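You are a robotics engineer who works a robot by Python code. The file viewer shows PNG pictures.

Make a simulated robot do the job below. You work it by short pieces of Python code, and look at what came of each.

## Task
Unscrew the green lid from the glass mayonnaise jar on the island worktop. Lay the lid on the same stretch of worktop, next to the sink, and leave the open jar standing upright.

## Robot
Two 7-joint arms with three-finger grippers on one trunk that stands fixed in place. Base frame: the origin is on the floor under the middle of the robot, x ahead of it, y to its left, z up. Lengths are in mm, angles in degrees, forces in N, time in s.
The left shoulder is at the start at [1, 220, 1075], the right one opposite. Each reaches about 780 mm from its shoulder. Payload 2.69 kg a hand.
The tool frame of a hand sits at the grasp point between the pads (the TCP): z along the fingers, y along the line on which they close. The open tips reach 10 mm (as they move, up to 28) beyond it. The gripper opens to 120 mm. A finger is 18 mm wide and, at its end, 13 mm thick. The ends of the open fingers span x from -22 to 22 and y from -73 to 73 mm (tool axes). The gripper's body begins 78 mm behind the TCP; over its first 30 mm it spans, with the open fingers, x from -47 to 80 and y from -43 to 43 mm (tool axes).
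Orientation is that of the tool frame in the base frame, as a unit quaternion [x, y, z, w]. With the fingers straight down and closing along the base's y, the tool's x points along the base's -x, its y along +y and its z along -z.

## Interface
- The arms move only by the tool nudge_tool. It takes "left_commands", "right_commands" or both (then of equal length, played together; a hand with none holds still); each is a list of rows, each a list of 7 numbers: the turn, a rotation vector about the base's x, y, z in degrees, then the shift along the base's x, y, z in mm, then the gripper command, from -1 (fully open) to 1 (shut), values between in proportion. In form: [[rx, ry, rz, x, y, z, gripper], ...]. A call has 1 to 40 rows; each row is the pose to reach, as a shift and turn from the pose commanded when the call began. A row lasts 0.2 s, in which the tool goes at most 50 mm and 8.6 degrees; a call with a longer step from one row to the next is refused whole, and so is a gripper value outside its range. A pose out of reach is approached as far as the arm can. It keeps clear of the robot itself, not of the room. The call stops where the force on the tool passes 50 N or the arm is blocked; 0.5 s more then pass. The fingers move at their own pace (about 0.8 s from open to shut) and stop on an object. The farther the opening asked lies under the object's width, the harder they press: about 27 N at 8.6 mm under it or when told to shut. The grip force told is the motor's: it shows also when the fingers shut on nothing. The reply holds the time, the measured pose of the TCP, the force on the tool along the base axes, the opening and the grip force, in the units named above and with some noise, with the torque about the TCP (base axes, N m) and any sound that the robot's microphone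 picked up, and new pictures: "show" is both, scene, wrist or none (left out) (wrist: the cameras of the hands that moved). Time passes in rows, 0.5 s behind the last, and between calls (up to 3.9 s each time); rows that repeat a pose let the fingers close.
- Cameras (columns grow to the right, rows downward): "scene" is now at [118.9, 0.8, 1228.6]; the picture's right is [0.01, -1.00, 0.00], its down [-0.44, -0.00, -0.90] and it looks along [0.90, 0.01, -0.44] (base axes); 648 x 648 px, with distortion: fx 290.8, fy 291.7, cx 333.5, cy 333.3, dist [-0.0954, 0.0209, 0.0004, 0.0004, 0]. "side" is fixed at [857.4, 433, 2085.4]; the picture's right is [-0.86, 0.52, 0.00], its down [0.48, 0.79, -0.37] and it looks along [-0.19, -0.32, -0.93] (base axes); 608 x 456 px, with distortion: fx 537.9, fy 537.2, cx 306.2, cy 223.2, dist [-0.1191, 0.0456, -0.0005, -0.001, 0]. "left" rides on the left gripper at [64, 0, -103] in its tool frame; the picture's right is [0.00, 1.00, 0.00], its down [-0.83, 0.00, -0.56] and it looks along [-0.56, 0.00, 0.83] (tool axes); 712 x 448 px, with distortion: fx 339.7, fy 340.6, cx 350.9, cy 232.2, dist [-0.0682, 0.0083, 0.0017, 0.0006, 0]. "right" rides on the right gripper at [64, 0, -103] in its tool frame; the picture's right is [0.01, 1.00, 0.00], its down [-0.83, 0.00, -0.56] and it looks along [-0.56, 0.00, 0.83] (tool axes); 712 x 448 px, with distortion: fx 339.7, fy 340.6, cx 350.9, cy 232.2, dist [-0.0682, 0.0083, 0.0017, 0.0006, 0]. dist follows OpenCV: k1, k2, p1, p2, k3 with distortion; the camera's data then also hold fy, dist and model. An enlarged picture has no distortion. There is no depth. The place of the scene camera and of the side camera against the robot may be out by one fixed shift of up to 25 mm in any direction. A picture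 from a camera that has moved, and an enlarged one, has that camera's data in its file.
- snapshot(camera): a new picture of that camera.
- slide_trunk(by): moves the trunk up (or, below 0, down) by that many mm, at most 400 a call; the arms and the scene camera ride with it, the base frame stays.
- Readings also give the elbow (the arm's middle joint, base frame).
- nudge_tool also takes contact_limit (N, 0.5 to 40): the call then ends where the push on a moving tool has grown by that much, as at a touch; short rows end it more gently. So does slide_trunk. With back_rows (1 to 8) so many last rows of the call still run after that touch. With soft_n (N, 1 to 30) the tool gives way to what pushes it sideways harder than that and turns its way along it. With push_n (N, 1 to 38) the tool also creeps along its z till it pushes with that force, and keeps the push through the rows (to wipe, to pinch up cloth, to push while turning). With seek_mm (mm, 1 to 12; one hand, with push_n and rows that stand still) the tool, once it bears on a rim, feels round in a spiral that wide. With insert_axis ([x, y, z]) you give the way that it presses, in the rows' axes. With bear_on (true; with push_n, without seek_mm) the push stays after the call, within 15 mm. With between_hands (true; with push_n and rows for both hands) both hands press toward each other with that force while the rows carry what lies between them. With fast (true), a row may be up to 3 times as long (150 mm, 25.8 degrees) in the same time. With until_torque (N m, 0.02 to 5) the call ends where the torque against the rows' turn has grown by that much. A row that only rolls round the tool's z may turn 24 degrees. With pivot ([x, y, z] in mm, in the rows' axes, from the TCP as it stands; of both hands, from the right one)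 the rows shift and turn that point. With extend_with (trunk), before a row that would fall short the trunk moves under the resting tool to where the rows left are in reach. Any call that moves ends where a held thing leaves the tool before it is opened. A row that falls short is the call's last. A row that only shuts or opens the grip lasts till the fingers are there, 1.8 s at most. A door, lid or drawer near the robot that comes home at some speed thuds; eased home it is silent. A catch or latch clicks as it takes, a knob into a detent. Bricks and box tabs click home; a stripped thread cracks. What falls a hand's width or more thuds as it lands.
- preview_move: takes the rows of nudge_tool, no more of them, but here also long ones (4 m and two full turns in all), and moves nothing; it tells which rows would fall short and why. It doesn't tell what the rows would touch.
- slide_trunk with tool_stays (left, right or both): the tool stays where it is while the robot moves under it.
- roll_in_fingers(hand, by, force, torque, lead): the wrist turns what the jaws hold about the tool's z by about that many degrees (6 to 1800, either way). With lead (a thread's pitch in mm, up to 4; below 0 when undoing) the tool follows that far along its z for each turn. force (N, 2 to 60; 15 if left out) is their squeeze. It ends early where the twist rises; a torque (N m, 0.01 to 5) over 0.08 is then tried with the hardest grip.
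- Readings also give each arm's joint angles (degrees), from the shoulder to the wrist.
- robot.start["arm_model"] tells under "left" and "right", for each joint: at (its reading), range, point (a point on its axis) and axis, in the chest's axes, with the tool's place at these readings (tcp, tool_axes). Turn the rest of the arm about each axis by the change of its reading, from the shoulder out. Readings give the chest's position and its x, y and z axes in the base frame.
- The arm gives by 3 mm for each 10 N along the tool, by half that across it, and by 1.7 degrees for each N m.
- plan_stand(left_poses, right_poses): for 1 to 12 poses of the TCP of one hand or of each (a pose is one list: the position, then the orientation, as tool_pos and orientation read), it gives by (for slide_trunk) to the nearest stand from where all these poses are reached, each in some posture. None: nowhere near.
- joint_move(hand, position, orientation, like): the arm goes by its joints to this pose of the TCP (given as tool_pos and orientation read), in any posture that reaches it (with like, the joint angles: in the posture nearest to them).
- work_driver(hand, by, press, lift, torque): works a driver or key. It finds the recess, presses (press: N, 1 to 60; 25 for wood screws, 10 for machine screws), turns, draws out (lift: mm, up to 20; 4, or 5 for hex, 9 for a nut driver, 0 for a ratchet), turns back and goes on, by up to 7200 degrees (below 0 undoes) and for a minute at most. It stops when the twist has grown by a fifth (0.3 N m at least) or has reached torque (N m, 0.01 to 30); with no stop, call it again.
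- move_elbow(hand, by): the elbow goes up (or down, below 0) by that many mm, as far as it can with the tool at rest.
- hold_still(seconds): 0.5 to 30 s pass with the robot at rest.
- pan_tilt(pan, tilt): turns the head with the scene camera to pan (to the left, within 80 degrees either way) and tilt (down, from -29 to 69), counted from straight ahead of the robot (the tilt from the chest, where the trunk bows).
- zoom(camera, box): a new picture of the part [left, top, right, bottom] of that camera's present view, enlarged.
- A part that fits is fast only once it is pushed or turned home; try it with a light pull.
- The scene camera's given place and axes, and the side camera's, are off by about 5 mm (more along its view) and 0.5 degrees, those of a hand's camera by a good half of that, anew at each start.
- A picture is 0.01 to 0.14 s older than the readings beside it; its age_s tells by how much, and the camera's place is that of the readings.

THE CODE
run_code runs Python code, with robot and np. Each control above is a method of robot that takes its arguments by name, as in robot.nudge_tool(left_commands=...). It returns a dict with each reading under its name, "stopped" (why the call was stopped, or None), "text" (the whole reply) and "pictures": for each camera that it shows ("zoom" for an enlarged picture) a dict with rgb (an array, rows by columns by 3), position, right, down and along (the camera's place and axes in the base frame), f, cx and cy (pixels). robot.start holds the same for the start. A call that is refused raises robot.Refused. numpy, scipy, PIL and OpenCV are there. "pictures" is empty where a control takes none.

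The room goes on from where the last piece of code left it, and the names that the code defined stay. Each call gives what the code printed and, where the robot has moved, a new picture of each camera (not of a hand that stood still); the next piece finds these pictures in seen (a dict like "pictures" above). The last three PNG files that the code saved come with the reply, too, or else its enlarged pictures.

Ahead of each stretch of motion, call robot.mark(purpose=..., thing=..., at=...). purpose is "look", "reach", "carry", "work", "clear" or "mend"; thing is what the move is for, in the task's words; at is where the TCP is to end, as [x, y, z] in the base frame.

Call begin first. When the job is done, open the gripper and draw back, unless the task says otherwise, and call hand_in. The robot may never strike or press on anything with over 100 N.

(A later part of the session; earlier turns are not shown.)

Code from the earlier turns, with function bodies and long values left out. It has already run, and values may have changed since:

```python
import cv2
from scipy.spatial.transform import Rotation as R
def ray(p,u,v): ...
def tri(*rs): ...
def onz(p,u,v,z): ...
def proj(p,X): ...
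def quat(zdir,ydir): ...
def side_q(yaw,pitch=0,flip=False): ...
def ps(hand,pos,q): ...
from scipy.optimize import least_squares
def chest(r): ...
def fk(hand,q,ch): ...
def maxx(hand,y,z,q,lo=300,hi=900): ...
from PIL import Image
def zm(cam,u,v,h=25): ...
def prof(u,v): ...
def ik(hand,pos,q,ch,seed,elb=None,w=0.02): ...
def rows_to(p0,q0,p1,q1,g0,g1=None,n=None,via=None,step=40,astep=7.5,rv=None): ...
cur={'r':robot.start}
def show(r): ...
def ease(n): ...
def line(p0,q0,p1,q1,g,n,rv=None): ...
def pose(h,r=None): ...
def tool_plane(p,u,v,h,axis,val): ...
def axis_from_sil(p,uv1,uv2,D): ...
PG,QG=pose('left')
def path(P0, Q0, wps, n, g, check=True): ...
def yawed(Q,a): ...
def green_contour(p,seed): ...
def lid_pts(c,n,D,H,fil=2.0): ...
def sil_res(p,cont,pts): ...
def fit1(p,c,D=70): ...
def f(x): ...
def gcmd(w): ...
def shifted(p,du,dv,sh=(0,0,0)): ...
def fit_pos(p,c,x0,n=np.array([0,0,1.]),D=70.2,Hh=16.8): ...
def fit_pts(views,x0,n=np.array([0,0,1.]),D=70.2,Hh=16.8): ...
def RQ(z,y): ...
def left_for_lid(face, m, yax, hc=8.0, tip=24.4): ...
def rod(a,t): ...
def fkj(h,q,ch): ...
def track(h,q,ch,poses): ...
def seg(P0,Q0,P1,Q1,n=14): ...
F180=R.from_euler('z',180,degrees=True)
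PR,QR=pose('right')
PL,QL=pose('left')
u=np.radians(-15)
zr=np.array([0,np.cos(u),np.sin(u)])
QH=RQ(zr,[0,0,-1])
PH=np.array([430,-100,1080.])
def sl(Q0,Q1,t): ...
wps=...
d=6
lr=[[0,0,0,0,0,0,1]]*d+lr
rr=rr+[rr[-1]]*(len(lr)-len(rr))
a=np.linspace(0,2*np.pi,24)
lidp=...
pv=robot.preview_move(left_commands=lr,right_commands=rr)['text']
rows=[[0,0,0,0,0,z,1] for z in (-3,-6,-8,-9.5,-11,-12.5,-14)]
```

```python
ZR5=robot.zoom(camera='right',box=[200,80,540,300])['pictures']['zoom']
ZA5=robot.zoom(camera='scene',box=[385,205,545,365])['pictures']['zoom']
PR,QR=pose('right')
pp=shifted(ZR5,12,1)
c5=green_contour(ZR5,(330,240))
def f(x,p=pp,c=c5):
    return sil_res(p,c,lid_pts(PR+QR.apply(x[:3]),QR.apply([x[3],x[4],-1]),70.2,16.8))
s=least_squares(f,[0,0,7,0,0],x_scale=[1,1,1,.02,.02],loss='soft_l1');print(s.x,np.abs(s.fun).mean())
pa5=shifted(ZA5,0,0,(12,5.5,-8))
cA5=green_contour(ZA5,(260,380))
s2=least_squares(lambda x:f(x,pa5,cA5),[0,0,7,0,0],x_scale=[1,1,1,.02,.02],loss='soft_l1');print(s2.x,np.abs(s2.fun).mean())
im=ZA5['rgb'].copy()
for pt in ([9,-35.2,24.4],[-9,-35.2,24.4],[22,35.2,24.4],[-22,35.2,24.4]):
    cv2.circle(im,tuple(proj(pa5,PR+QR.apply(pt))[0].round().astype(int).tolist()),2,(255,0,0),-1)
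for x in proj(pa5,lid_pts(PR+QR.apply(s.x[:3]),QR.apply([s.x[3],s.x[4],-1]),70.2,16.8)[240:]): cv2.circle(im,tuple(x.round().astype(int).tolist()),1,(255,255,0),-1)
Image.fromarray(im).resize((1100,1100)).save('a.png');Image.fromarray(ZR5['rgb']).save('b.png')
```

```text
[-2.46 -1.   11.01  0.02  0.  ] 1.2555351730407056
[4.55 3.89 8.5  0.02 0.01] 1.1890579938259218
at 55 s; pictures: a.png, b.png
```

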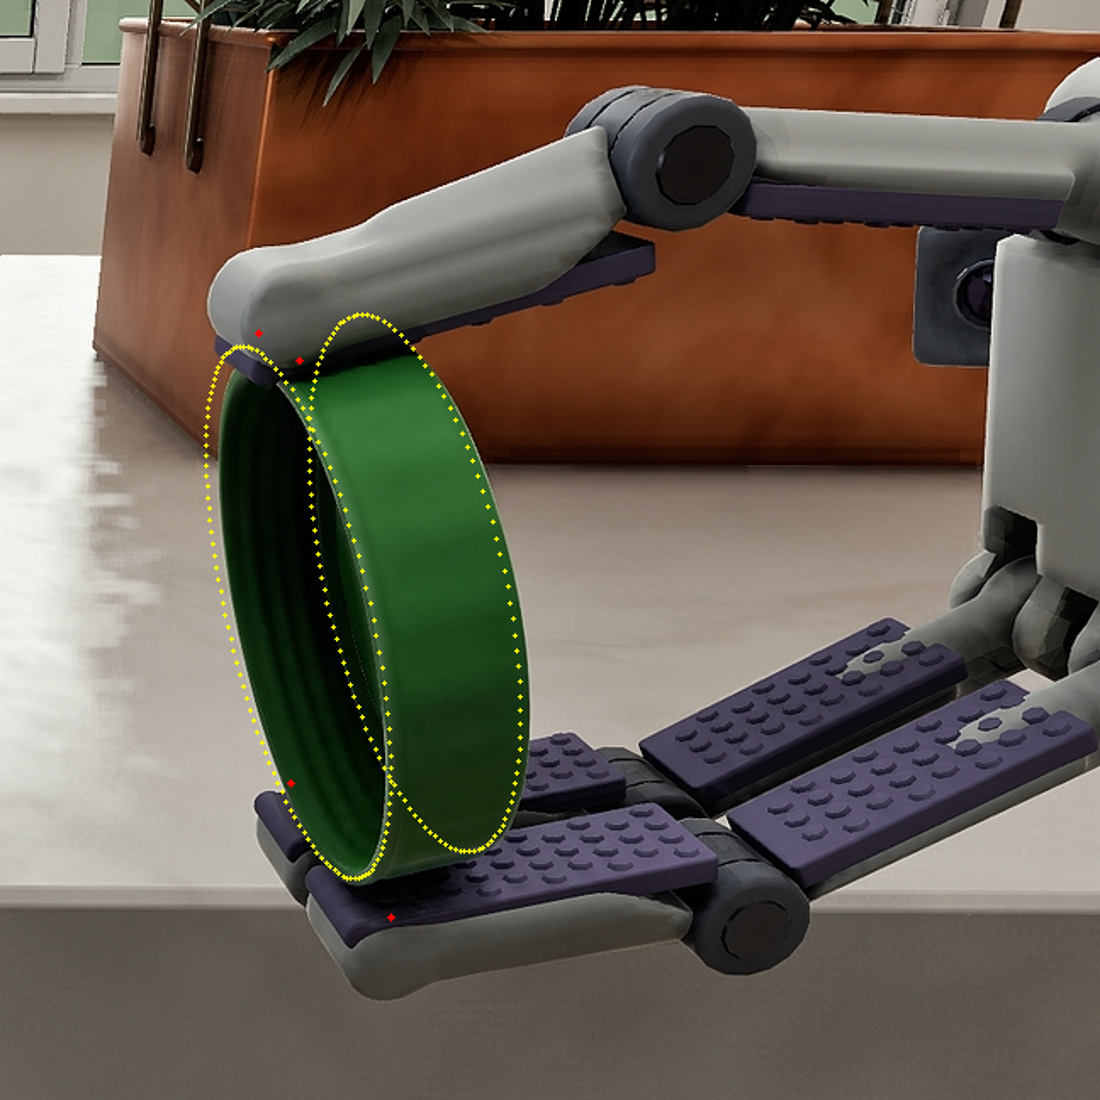

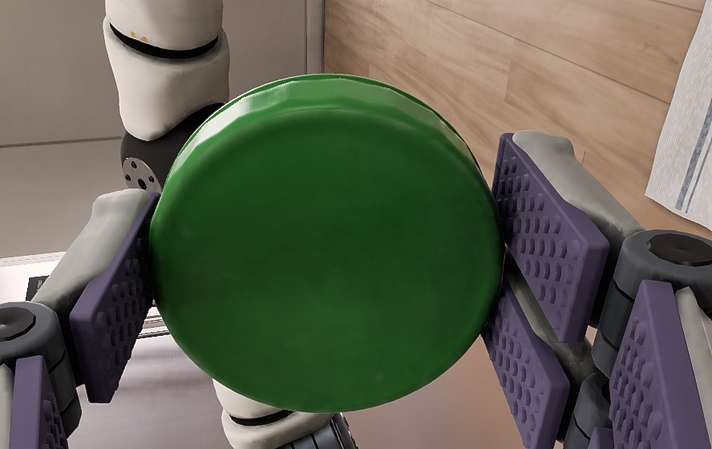

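```python
PL,QL=pose('left');PR,QR=pose('right')
zr=QR.apply([0,0,1]);face=PR+QR.apply([0,0,8.0])
PT,QT=left_for_lid(face,-zr,QR.apply([1,0,0]));QT=QT*F180
print(PT,QT.as_matrix())
assert QT.apply([1,0,0])[2]>0.9
PS=PT+zr*36
zl=QL.apply([0,0,1])
wps=[(PL-zl*40,QL),(PL-zl*85,QL),([600,135,1068],sl(QL,QT,.35)),([480,55,1072],sl(QL,QT,.78)),(PS+[3,26,0],sl(QL,QT,.97)),(PS,QT)]
rows=path(PL,QL,wps,21,[gcmd(108)]*3+[gcmd(100),gcmd(90),gcmd(88),gcmd(88)])
rows=[[0,0,0,0,0,0,gcmd(108)]]+rows
pv=robot.preview_move(left_commands=rows)['text'];print(pv)
if pv.startswith('every'):
    robot.mark(purpose='clear',thing='open mayonnaise jar',at=list(PL))
    r1=robot.nudge_tool(left_commands=rows[:1]);print(r1['left_grip_width'],r1['left_wrist_force'],r1['stopped'])
    if r1['left_grip_width']>100:
        robot.mark(purpose='reach',thing='green lid',at=list(PS))
        show(robot.nudge_tool(left_commands=rows[1:]))
```

```text
[ 428.27  -60.86 1078.83] [[-0.01 -1.    0.  ]
 [-0.24 -0.   -0.97]
 [ 0.97 -0.01 -0.24]]
max step 30.6 7.9
every row is in reach
107.6 [-0.6, 0.4, -0.8] None
time_s: 61.1
left_tool_pos: [428.7, -26.9, 1068.0]
left_orientation: [-0.557, 0.557, -0.437, -0.434]
left_wrist_force: [0.0, -0.7, -0.2]
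left_moment: [0.0, -0.04, 0.01]
left_grip_width: 87.6
left_gripper_force: 0.1
left_joint angles: [154.6, 36.5, 54.8, 99.9, 22.9, -39.1, 89.3]
left_elbow: [238.5, 376.2, 1158.9]
right_tool_pos: [428.2, -99.2, 1080.6]
right_orientation: [0.792, 0.002, 0.001, -0.61]
right_wrist_force: [-1.0, 0.1, -0.2]
right_moment: [0.02, -0.01, 0.03]
right_grip_width: 70.4
right_gripper_force: 27.0
right_joint angles: [125.4, 58.3, 98.1, 96.0, -21.2, -59.5, -148.4]
right_elbow: [214.7, -454.5, 1045.6]
left joints allow a turn about the tool's z of: [320.0, -100.0]
trunk travel left (down, up): [-374.0, 64.0]
chest position: [24.2, 0.1, 1012.0]
chest axes: [[0.924, 0.0, -0.3824], [0.0, 1.0, 0.0], [0.3824, 0.0, 0.924]]
head pan, tilt: [0.4, 26.0]
at 61 s; pictures: scene, left, side
```

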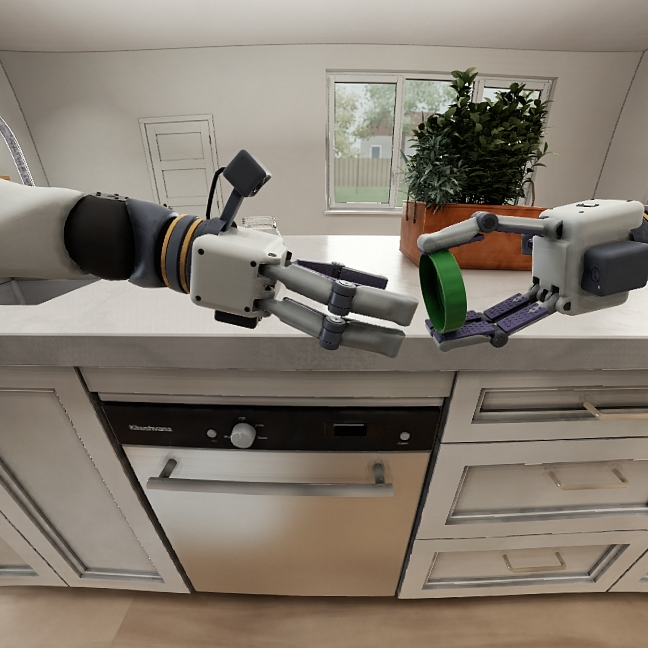

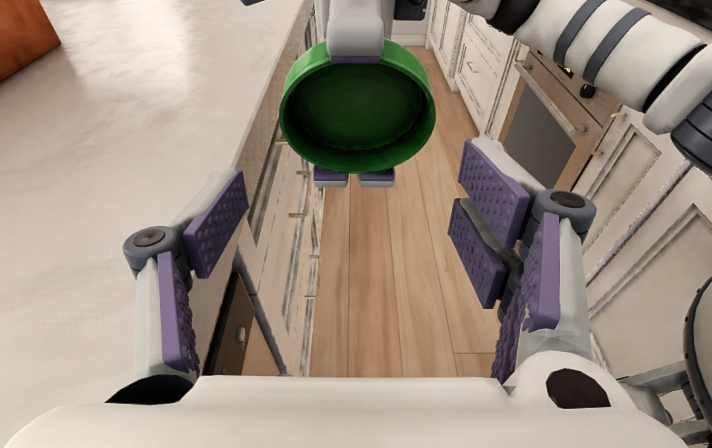

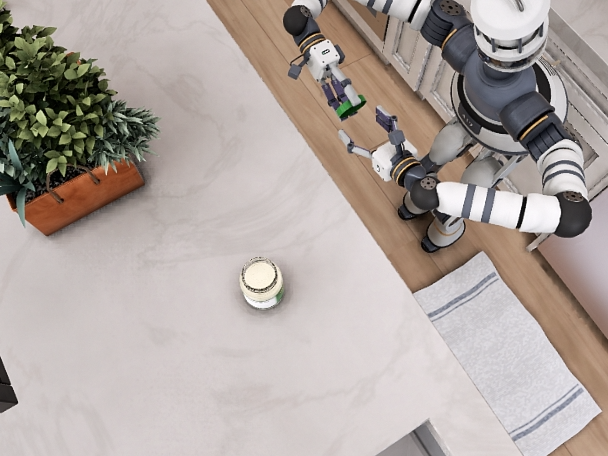

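```python
ZA6=robot.zoom(camera='scene',box=[330,225,490,385])['pictures']['zoom']
ZL6=robot.zoom(camera='left',box=[185,20,525,270])['pictures']['zoom']
PL,QL=pose('left');PR,QR=pose('right')
pa6=shifted(ZA6,0,0,(12,5.5,-8))
im=ZA6['rgb'].copy()
def dot(im,p,X,col): cv2.circle(im,tuple(proj(p,X)[0].round().astype(int).tolist()),1,col,-1)
im2=ZL6['rgb'].copy()
for I,p in ((im,pa6),(im2,ZL6)):
    for pt in ([9,-35.2,24.4],[-9,-35.2,24.4],[22,35.2,24.4],[-22,35.2,24.4]): dot(I,p,PR+QR.apply(pt),(255,0,0))
    for pt in ([9,-43.8,21],[-9,-43.8,21],[22,43.8,21],[-22,43.8,21]): dot(I,p,PL+QL.apply(pt),(0,255,255))
    for X in lid_pts(PR+QR.apply([0,0,8.]),QR.apply([0,0,-1]),70.2,16.8)[240::3]: dot(I,p,X,(255,255,0))
Image.fromarray(im).resize((1296,1296)).save('a.png');Image.fromarray(im2).resize((1424,898)).save('b.png')
```

```text
at 61 s; pictures: a.png, b.png
```

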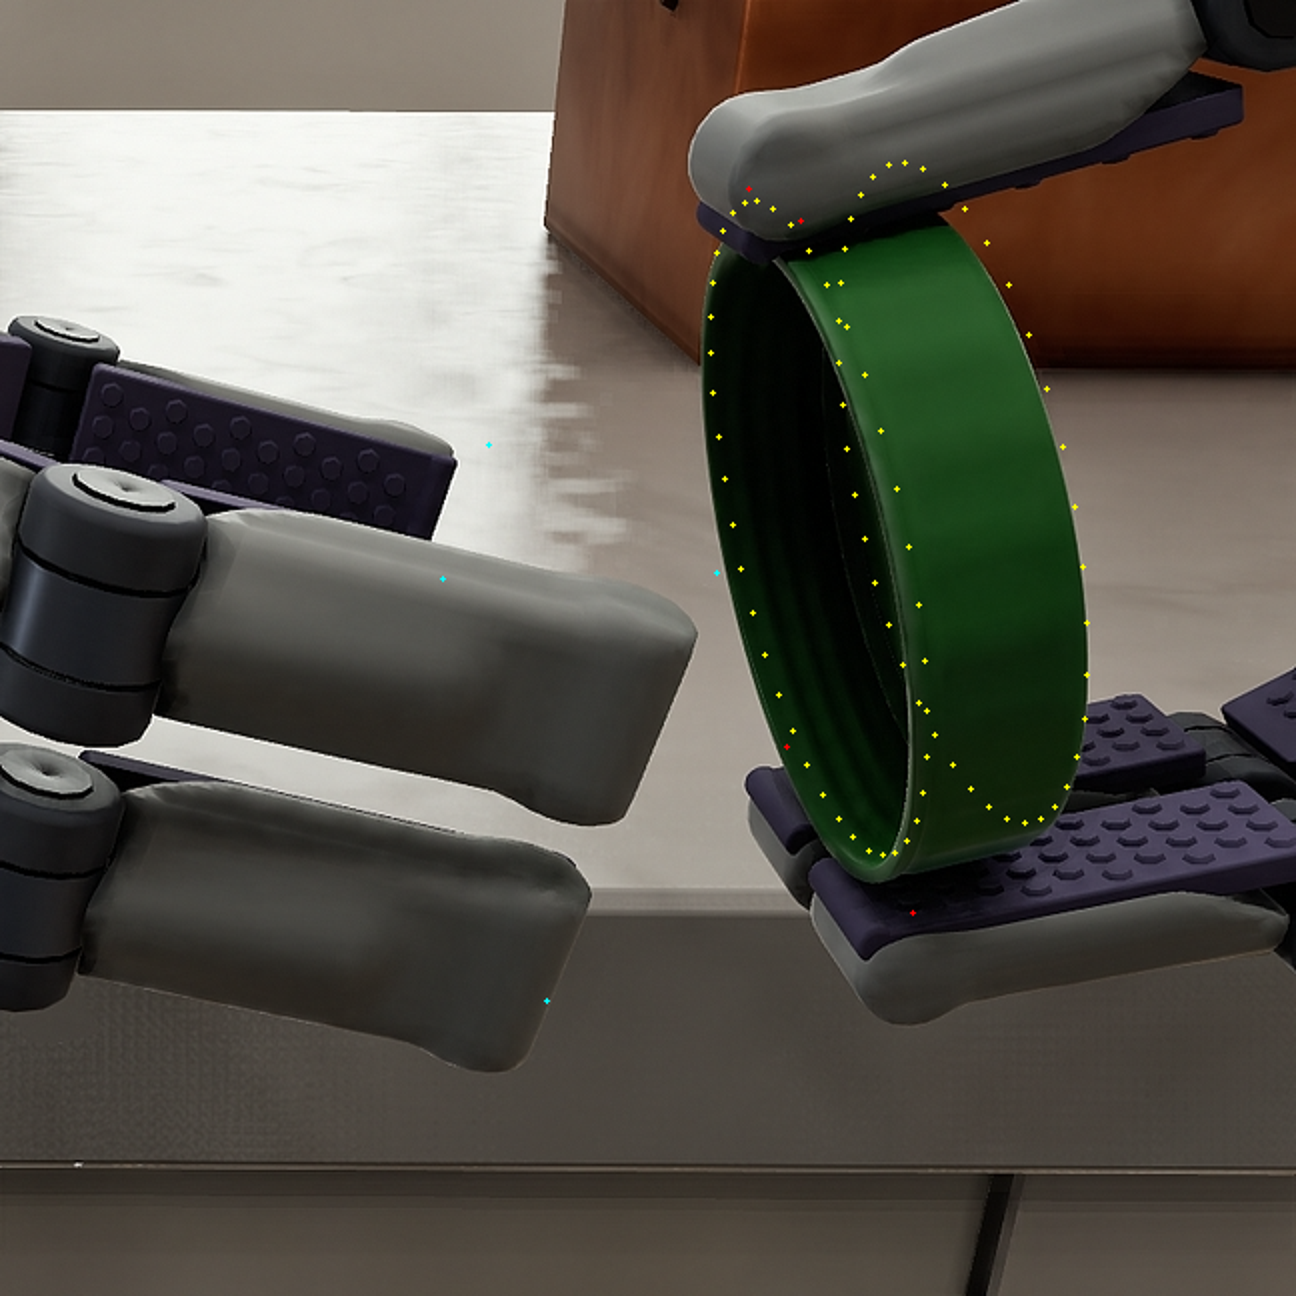

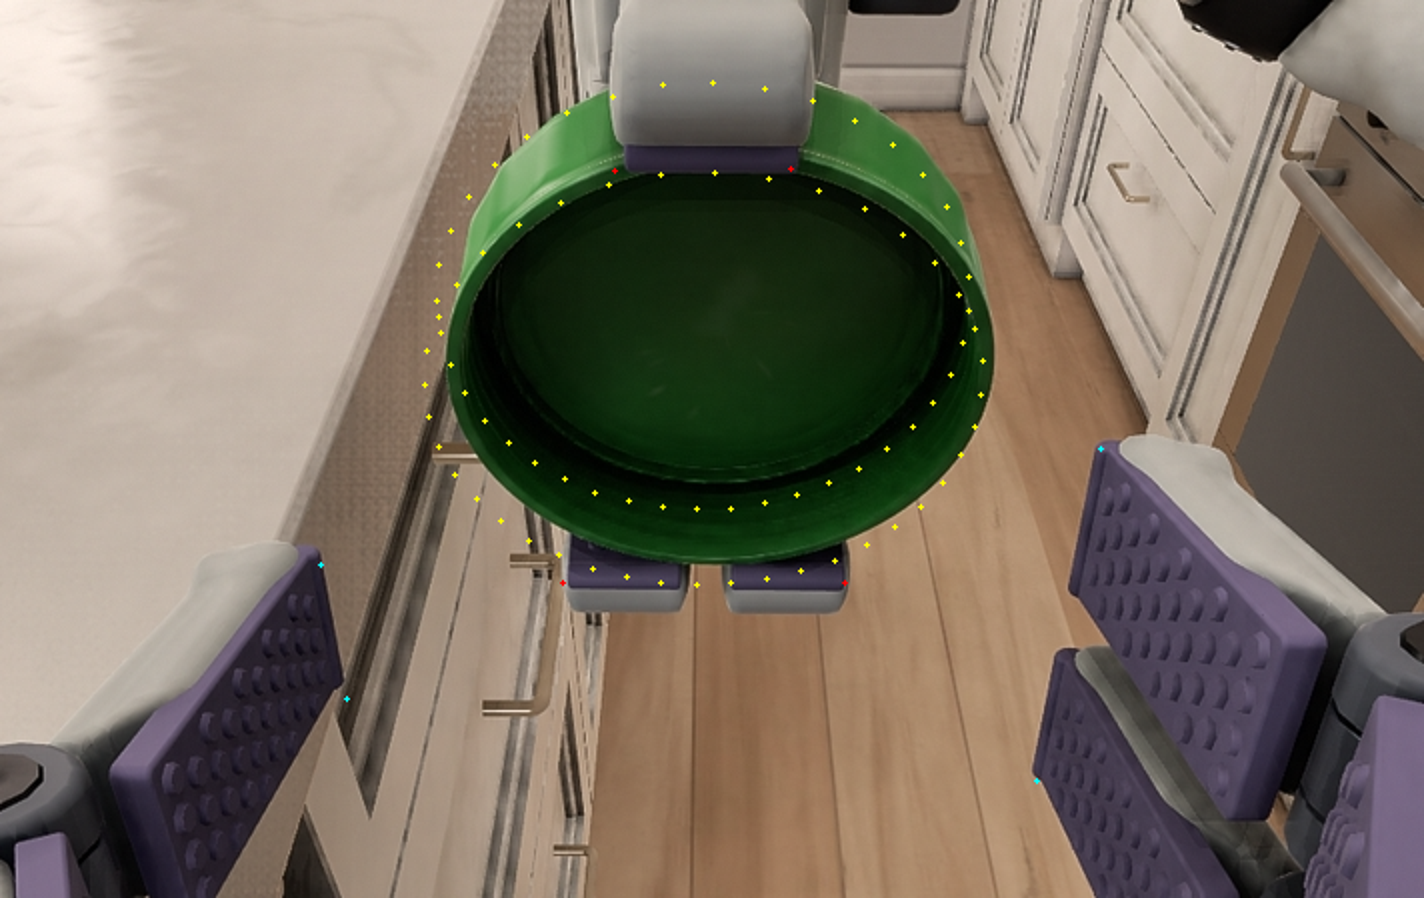

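```python
zr=QR.apply([0,0,1]);face=PR+QR.apply([-2,0,5.0])
PT,QT=left_for_lid(face,-zr,QR.apply([1,0,0]),hc=7.5);QT=QT*F180
print(PT,PT-PL)
rows=[[0,0,0]+[float(v) for v in (PT-PL)*t]+[float(gcmd(88-6*t))] for t in ease(5)]
robot.mark(purpose='reach',thing='green lid',at=list(PT))
show(robot.nudge_tool(left_commands=rows,contact_limit=4))
ZA7=robot.zoom(camera='scene',box=[360,225,520,385])['pictures']['zoom']
ZL7=robot.zoom(camera='left',box=[185,40,525,290])['pictures']['zoom']
ZR7=robot.zoom(camera='right',box=[150,40,560,340])['pictures']['zoom']
```

```text
[ 426.13  -64.05 1081.16] [ -2.57 -37.15  13.16]
time_s: 64.0
left_tool_pos: [427.7, -65.2, 1083.4]
left_orientation: [-0.557, 0.559, -0.436, -0.433]
left_wrist_force: [-0.1, 0.1, -0.3]
left_moment: [0.0, -0.03, 0.0]
left_grip_width: 82.2
left_gripper_force: 0.1
left_joint angles: [154.9, 30.8, 57.2, 97.7, 25.4, -36.2, 90.8]
left_elbow: [248.3, 347.8, 1170.9]
right_tool_pos: [428.3, -99.2, 1080.6]
right_orientation: [0.792, 0.002, 0.001, -0.61]
right_wrist_force: [-0.7, -0.1, 0.5]
right_moment: [0.01, -0.03, 0.0]
right_grip_width: 70.4
right_gripper_force: 26.1
right_joint angles: [125.4, 58.3, 98.1, 96.0, -21.2, -59.5, -148.4]
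right_elbow: [214.7, -454.5, 1045.6]
left joints allow a turn about the tool's z of: [330.0, -100.0]
trunk travel left (down, up): [-374.0, 64.0]
chest position: [24.2, 0.1, 1012.0]
chest axes: [[0.924, 0.0, -0.3824], [0.0, 1.0, 0.0], [0.3824, 0.0, 0.924]]
head pan, tilt: [0.4, 26.0]
at 64 s; pictures: scene, left, side, 295_zoom.png, 296_zoom.png, 297_zoom.png
```

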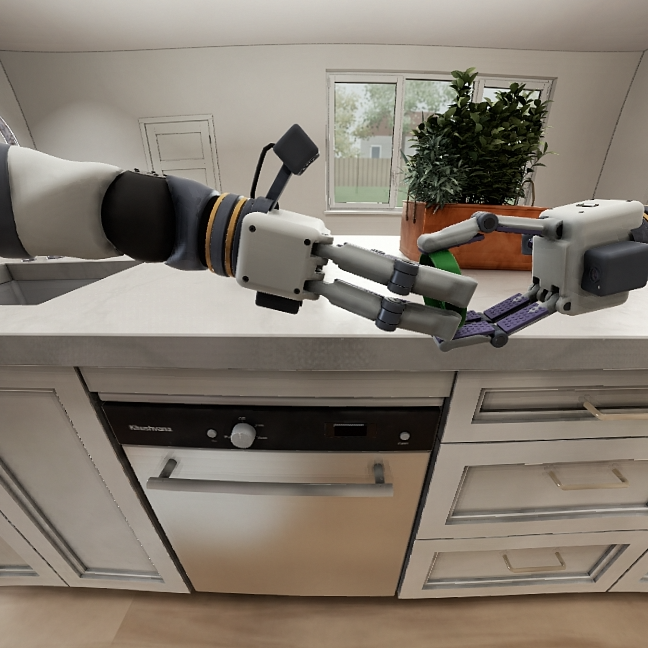

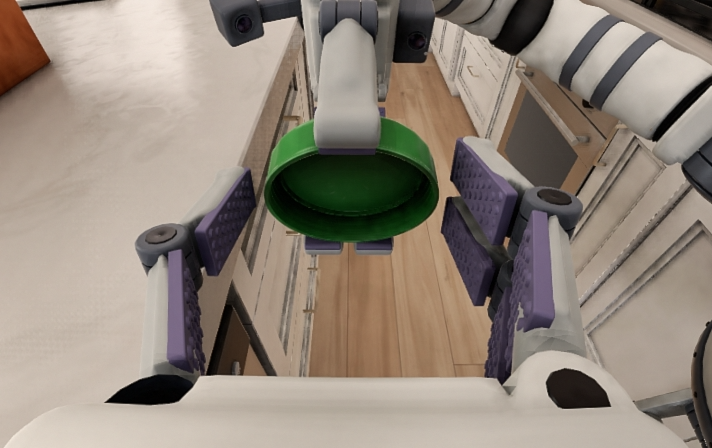

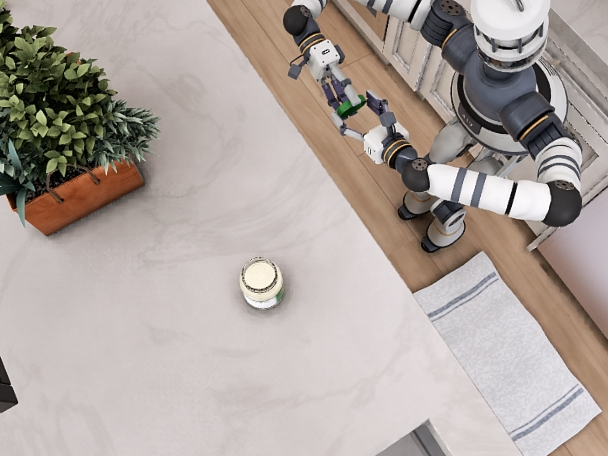

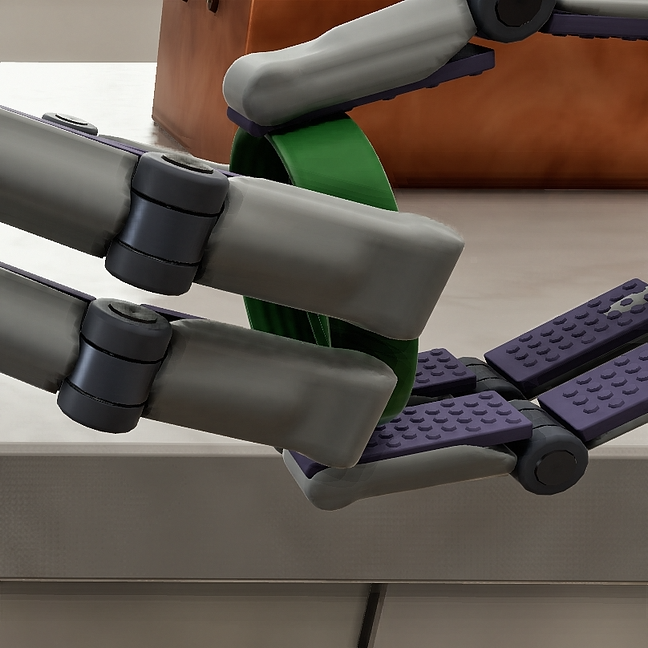

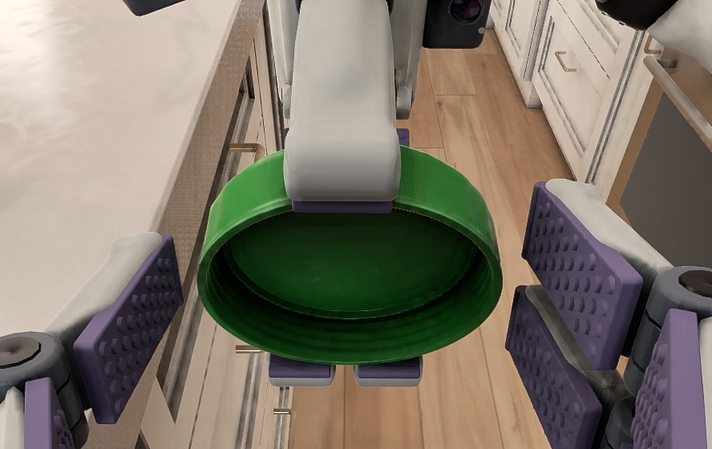

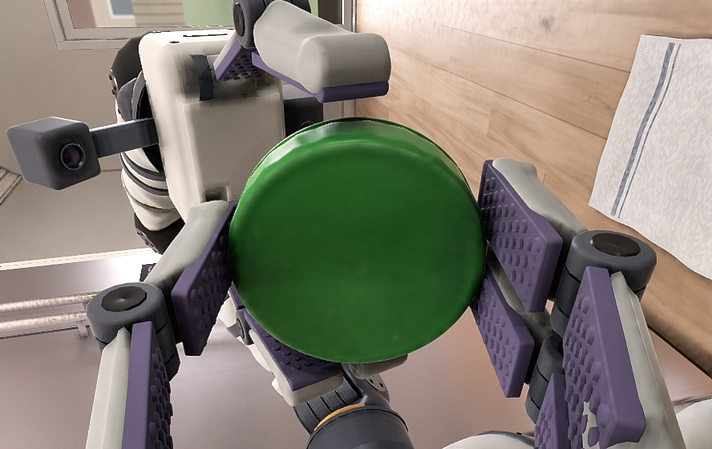

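```python
PL,QL=pose('left');PR,QR=pose('right')
def lid_in_left(p,uv,n0):
    PL,QL=pose('left')
    def f(x):
        n=R.from_rotvec([x[3],x[4],0]).apply(n0)
        hull=cv2.convexHull(proj(p,lid_pts(PL+QL.apply(x[:3]),QL.apply(n),70.2,16.8)).astype(np.float32))
        return np.array([cv2.pointPolygonTest(hull,(float(u),float(v)),True) for u,v in uv]+[x[3]*30,x[4]*30])
    def jac(x):
        h=np.array([.05,.05,.05,.001,.001]);return np.stack([(f(x+np.eye(5)[i]*h[i])-f(x-np.eye(5)[i]*h[i]))/(2*h[i]) for i in range(5)],1)
    s=least_squares(f,[3,0,30,0,0],jac=jac,loss='soft_l1');return s.x[:3],R.from_rotvec([s.x[3],s.x[4],0]).apply(n0),np.abs(s.fun).mean()
n0=QL.inv().apply(-QR.apply([0,0,1]));print(n0)
cc=green_contour(ZL7,(350,340));hull=cv2.convexHull(cc)[:,0]
uv=[tuple(x) for x in hull if not(280<x[0]<405 and x[1]<200)]
c,n,e=lid_in_left(ZL7,uv,n0);print(c,n,e,len(uv))
print('kin',QL.inv().apply(PR+QR.apply([-2,0,5.])-PL))
for x in (22,4,0,-4,-9,9): print(x,'tip height over face',(c-np.array([x,0,24.4]))@n)
```

```text
[ 0.48 -0.    0.87]
[ 1.79  0.92 32.29] [0.48 0.   0.88] 0.5080161339608615 63
kin [ 3.2   1.44 29.28]
22 tip height over face -2.7626551206786174
4 tip height over face 5.86356397687743
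0 tip height over face 7.7805015541121065
-4 tip height over face 9.697439131346783
-9 tip height over face 12.09361110289013
9 tip height over face 3.467392005334083
at 64 s; pictures: none, as the robot has not moved
```

```python
robot.mark(purpose='reach',thing='green lid',at=list(PL))
show(robot.nudge_tool(left_commands=[[0,0,0,0,0,0,1]]))
```

```text
time_s: 65.3
left_tool_pos: [427.6, -64.7, 1083.3]
left_orientation: [-0.557, 0.559, -0.436, -0.433]
left_wrist_force: [-1.6, 0.1, 1.4]
left_mean force: [-0.29, 0.36, 0.63]
left_moment: [0.02, 0.0, -0.01]
left_grip_width: 71.6
left_gripper_force: 26.9
left_joint angles: [154.9, 30.9, 57.2, 97.8, 25.4, -36.2, 90.7]
left_elbow: [248.3, 347.8, 1170.9]
right_tool_pos: [428.3, -99.2, 1080.3]
right_orientation: [0.793, 0.002, 0.002, -0.61]
right_wrist_force: [0.8, 0.4, -1.5]
right_mean force: [0.31, -0.02, -0.35]
right_moment: [-0.05, -0.02, -0.01]
right_grip_width: 70.4
right_gripper_force: 26.3
right_joint angles: [125.4, 58.3, 98.0, 96.0, -21.3, -59.5, -148.3]
right_elbow: [214.7, -454.5, 1045.6]
left joints allow a turn about the tool's z of: [330.0, -100.0]
trunk travel left (down, up): [-374.0, 64.0]
chest position: [24.2, 0.1, 1012.0]
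chest axes: [[0.924, 0.0, -0.3824], [0.0, 1.0, 0.0], [0.3824, 0.0, 0.924]]
head pan, tilt: [0.4, 26.0]
at 65 s; pictures: scene, left, side
```

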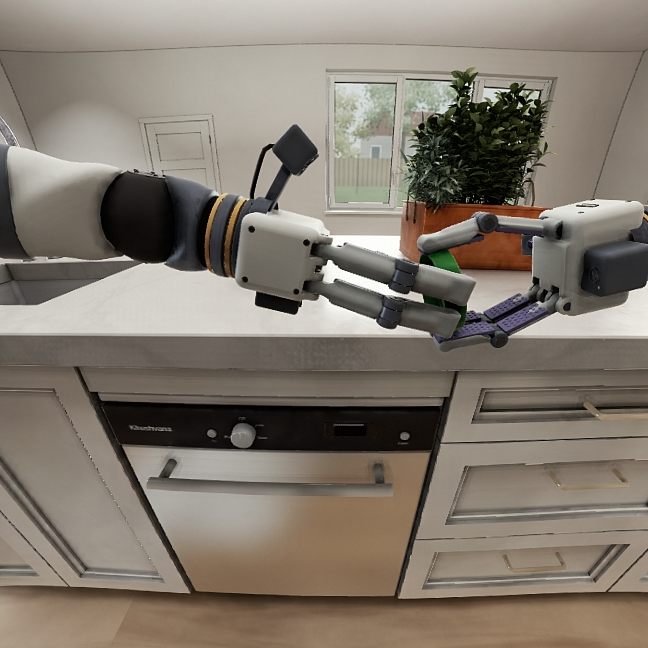

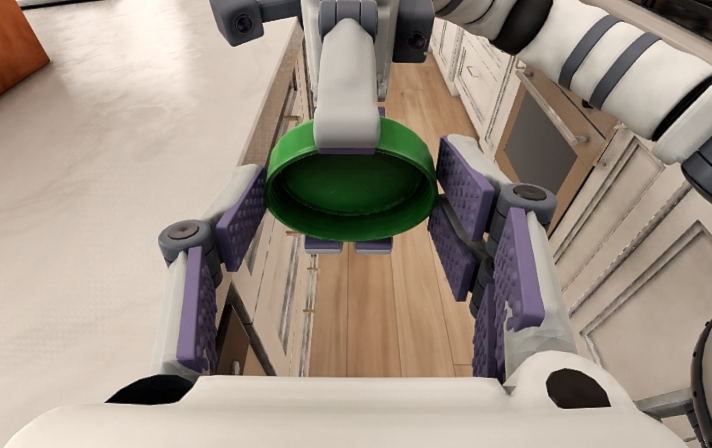

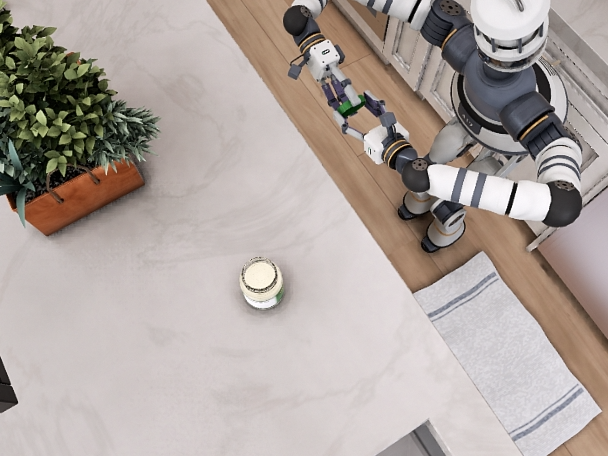

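```python
PR,QR=pose('right');zr=QR.apply([0,0,1])
D=-zr*75+np.array([-15,0,-15])
rows=[[0,0,0,0,0,0,gcmd(100)]]+[[0,0,0]+[float(v) for v in D*t]+[float(gcmd(100+20*t))] for t in ease(5)]
robot.mark(purpose='clear',thing='green lid',at=list(PR+D))
show(robot.nudge_tool(right_commands=rows))
ZL8=robot.zoom(camera='left',box=[185,40,525,290])['pictures']['zoom']
```

```text
time_s: 68.1
left_tool_pos: [427.6, -64.9, 1083.0]
left_orientation: [-0.556, 0.559, -0.435, -0.434]
left_wrist_force: [-0.9, 0.9, 0.4]
left_moment: [0.0, 0.01, 0.02]
left_grip_width: 71.6
left_gripper_force: 26.1
left_joint angles: [154.9, 30.8, 57.2, 97.7, 25.4, -36.2, 90.7]
left_elbow: [248.3, 347.8, 1170.9]
right_tool_pos: [414.3, -172.3, 1084.9]
right_orientation: [0.792, 0.001, 0.002, -0.61]
right_wrist_force: [-0.9, 0.2, -0.2]
right_moment: [-0.02, -0.04, 0.04]
right_grip_width: 117.7
right_gripper_force: 0.0
right_joint angles: [126.0, 66.8, 99.0, 92.9, -18.4, -70.5, -151.3]
right_elbow: [180.7, -477.0, 1041.2]
right joints allow a turn about the tool's z of: [350.0, -20.0]
trunk travel left (down, up): [-374.0, 64.0]
chest position: [24.3, 0.1, 1012.0]
chest axes: [[0.924, 0.0, -0.3824], [0.0, 1.0, 0.0], [0.3824, 0.0, 0.924]]
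head pan, tilt: [0.4, 26.0]
at 68 s; pictures: scene, right, side, 302_zoom.png
```

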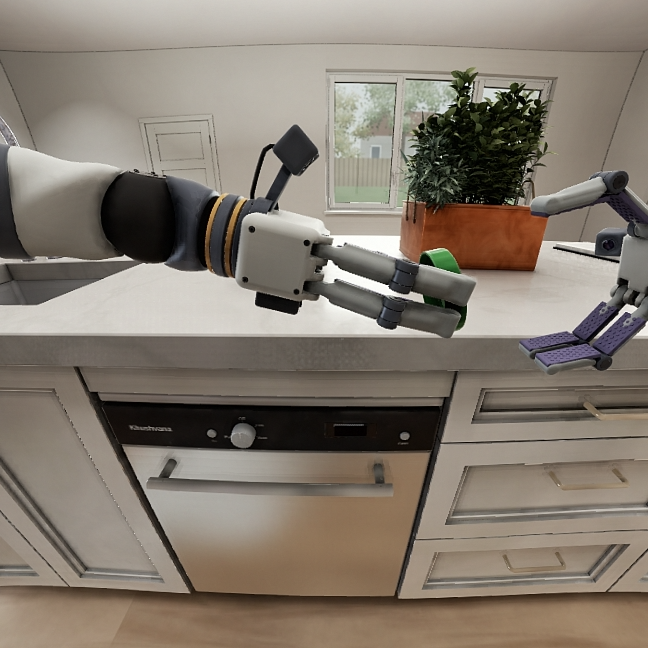

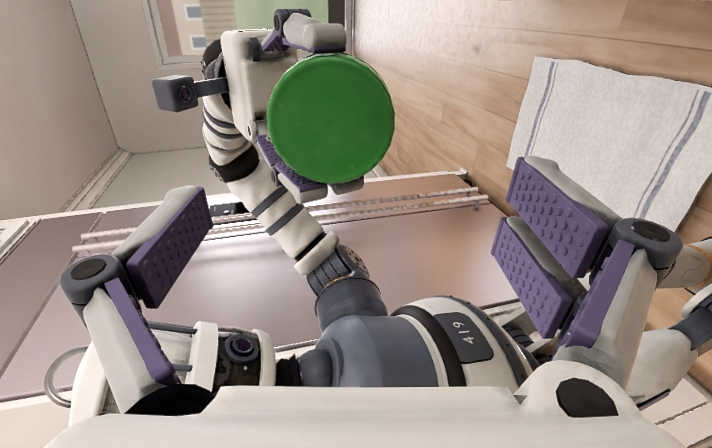

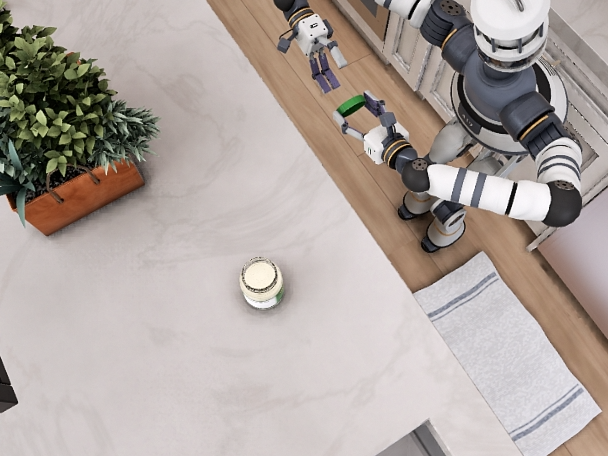

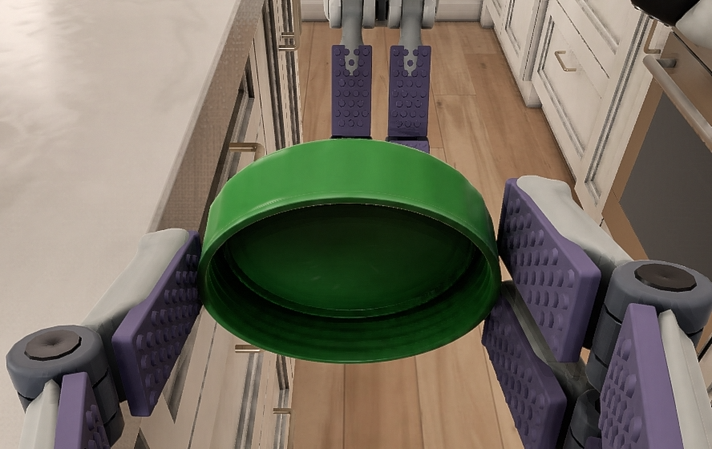

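```python
cc=green_contour(ZL8,(350,340));uv=[tuple(x) for x in cv2.convexHull(cc)[:,0]]
cL,nL,e=lid_in_left(ZL8,uv,n0);print(cL,nL,e)
print('edge',onz(ZL8,236,5,985),onz(ZL8,150,220,985))
PL,QL=pose('left')
az=np.radians(22)
# rotation that takes the lid normal down, with the hand leaning back toward the shoulder
e_t=np.array([0,0,1.])-nL*nL[2];e_t/=np.linalg.norm(e_t)
A=np.stack([nL,e_t,np.cross(nL,e_t)],1);u_=np.array([np.cos(az),np.sin(az),0]);B=np.stack([[0,0,-1],u_,np.cross([0,0,-1],u_)],1)
QY=R.from_matrix(B@A.T);print(QY.as_matrix())
LID=np.array([620,450,985.])
PY=LID-QY.apply(cL);print(PY)
wps=[([480,90,1092],sl(QL,QY,.3)),([555,290,1082],sl(QL,QY,.72)),(PY+[-8,-18,42],sl(QL,QY,.98)),(PY+[0,0,22],QY)]
rows=path(PL,QL,wps,22,1)
last=rows[-1][:];last[5]-=24
print(robot.preview_move(left_commands=rows+[last])['text'])
print(track('left',cur['r']['left_joint angles'],chest(cur['r']),[(PL+x[3:6],R.from_rotvec(np.radians(x[:3]))*QL) for x in rows])[:5])
```

```text
[ 2.07  0.67 32.27] [ 0.49 -0.    0.87] 0.6930264573882225
edge [ 526.8  -553.89  985.  ] [ 531.63 -235.15  985.  ]
[[-0.81 -0.37  0.46]
 [-0.33  0.93  0.18]
 [-0.49  0.   -0.87]]
[ 607.24  444.12 1014.13]
max step 33.6 7.8
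left hand would fall short: row 14, 15 (row 14: the arm is stretched; short by 22.0 mm and 5.0 degrees; another posture of the arm reaches the last pose; with extend_with the robot looks for a place from which the rows are in reach)
(array([156.34,  28.36,  24.02,  38.95, -43.97, -69.72,  14.36]), np.float64(217.12268037601848), np.float64(5.075366796461594), np.float64(16.526307474193636), np.float64(13.986832280152564))
at 68 s; pictures: scene, side
```

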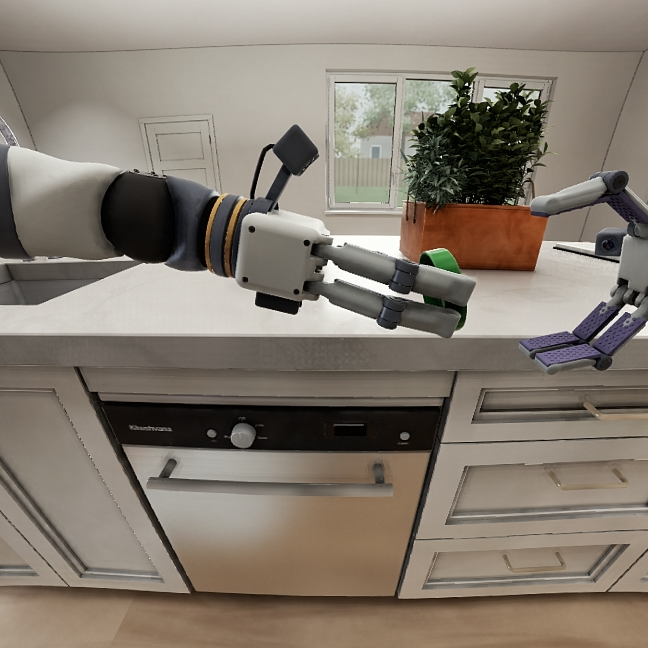

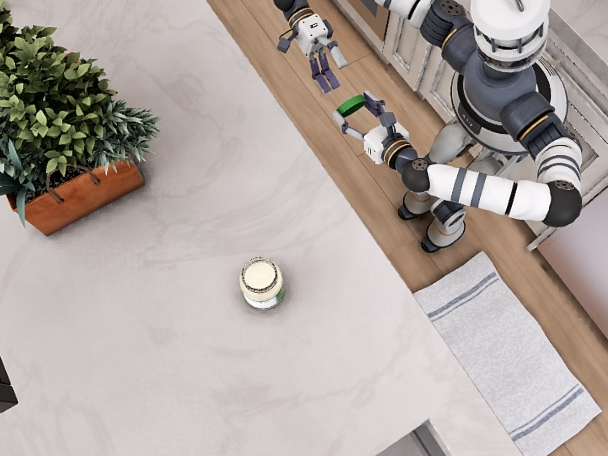

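```python
LID=np.array([615,448,985.]);PY=LID-QY.apply(cL)
wps=[([455,70,1085],sl(QL,QY,.33)),([515,255,1072],sl(QL,QY,.76)),(PY+[-18,-35,36],sl(QL,QY,.98)),(PY+[0,0,20],QY)]
rows=path(PL,QL,wps,23,1)
last=rows[-1][:];last[5]-=22
pv=robot.preview_move(left_commands=rows+[last])['text'];print(pv)
print(track('left',cur['r']['left_joint angles'],chest(cur['r']),[(PL+x[3:6],R.from_rotvec(np.radians(x[:3]))*QL) for x in rows])[:5])
LP=np.vstack([lid_pts(cL,nL,70.2,16.8),[[x,y,25] for x in(-22,22) for y in(-50,50)],[[92,0,-95],[92,0,-125]]])
print([int((PL+x[3:6]+(R.from_rotvec(np.radians(x[:3]))*QL).apply(LP))[:,2].min()) for x in rows])
if pv.startswith('every'):
    robot.mark(purpose='carry',thing='green lid',at=list(PY+[0,0,20]))
    show(robot.nudge_tool(left_commands=rows))
```

```text
max step 40.6 7.2
every row is in reach
(array([157.33,  31.52,  30.35,  43.51, -51.99, -70.14,  18.12]), np.float64(166.37077215196578), np.float64(0.892885706157557), np.float64(9.193585727152069e-05), np.float64(7.1484197271363))
[1038, 1038, 1037, 1036, 1035, 1033, 1031, 1030, 1029, 1027, 1026, 1025, 1025, 1025, 1025, 1025, 1025, 1025, 1020, 1015, 1008, 1003, 1001]
time_s: 73.1
left_tool_pos: [601.7, 443.6, 1032.5]
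left_orientation: [-0.185, 0.95, 0.045, 0.247]
left_wrist_force: [0.6, 0.3, -0.6]
left_moment: [-0.01, 0.0, -0.01]
left_grip_width: 71.6
left_gripper_force: 26.1
left_joint angles: [155.6, 33.8, 36.8, 43.9, -57.9, -72.0, 19.5]
left_elbow: [242.0, 367.7, 1163.6]
right_tool_pos: [414.2, -170.6, 1084.5]
right_orientation: [0.792, 0.002, 0.004, -0.611]
right_wrist_force: [-0.3, -0.3, 0.1]
right_moment: [0.0, 0.0, -0.02]
right_grip_width: 117.7
right_gripper_force: 0.1
right_joint angles: [125.6, 66.7, 98.8, 92.8, -18.4, -70.4, -151.6]
right_elbow: [179.0, -475.9, 1044.9]
left joints allow a turn about the tool's z of: [190.0, -160.0]
trunk travel left (down, up): [-374.0, 64.0]
chest position: [24.0, 0.5, 1013.7]
chest axes: [[0.9253, 0.0, -0.3792], [0.0, 1.0, 0.0], [0.3792, 0.0, 0.9253]]
head pan, tilt: [0.4, 26.0]
at 73 s; pictures: scene, left, side
```

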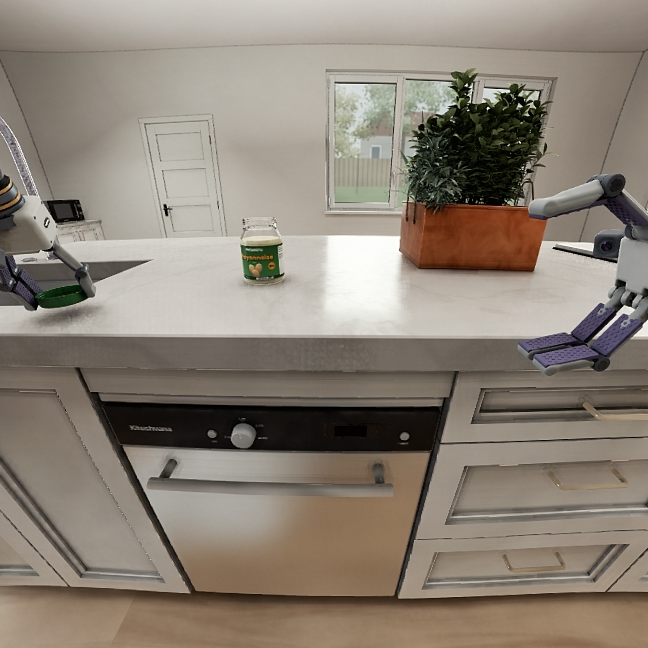

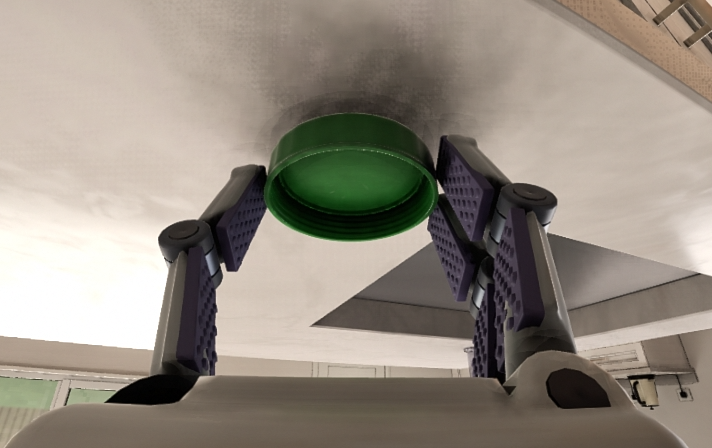

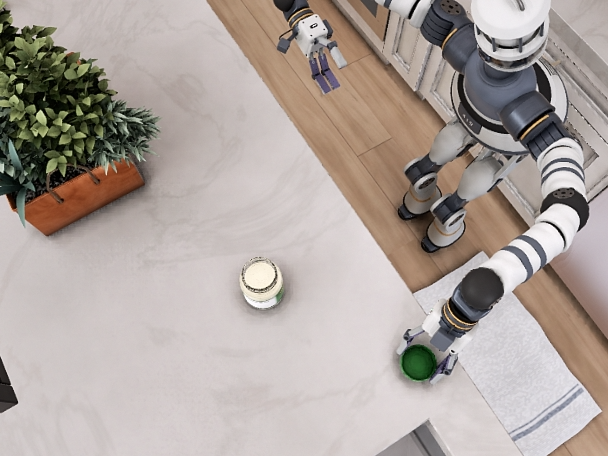

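```python
PL,QL=pose('left')
rows=[[0,0,0,x,x,z,1] for x,z in ((2,-4.5),(4,-9),(5,-12),(5,-14),(5,-16),(5,-18),(5,-20),(5,-22),(5,-24),(5,-26))]
pv=robot.preview_move(left_commands=rows)['text'];print(pv)
if pv.startswith('every'):
    robot.mark(purpose='carry',thing='green lid',at=list(PL+[5,5,-17]))
    show(robot.nudge_tool(left_commands=rows,contact_limit=3))
    Z9=robot.zoom(camera='scene',box=[5,250,125,340])['pictures']['zoom']
```

```text
every row is in reach
time_s: 75.3
left_tool_pos: [607.5, 448.1, 1016.1]
left_orientation: [-0.185, 0.95, 0.045, 0.247]
left_wrist_force: [-0.2, 0.1, 0.9]
left_moment: [0.04, 0.03, -0.04]
left_grip_width: 71.6
left_gripper_force: 27.1
left_joint angles: [153.9, 34.3, 36.3, 44.0, -57.7, -69.9, 19.3]
left_elbow: [244.7, 367.5, 1153.3]
right_tool_pos: [414.1, -170.6, 1084.4]
right_orientation: [0.792, 0.0, 0.003, -0.61]
right_wrist_force: [-0.4, 0.0, 0.1]
right_moment: [-0.03, 0.0, -0.04]
right_grip_width: 117.7
right_gripper_force: 0.0
right_joint angles: [125.6, 66.7, 98.8, 92.8, -18.4, -70.4, -151.6]
right_elbow: [179.0, -475.9, 1044.9]
left joints allow a turn about the tool's z of: [190.0, -160.0]
trunk travel left (down, up): [-374.0, 64.0]
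chest position: [24.0, 0.5, 1013.6]
chest axes: [[0.9253, 0.0, -0.3793], [0.0, 1.0, 0.0], [0.3793, 0.0, 0.9253]]
head pan, tilt: [0.4, 26.0]
stopped in row 8 (left hand): the force on the tool changed by as much as was asked; the commanded pose now lies on the row's line, as far along as the tool got
at 75 s; pictures: scene, left, side, 311_zoom.png
```

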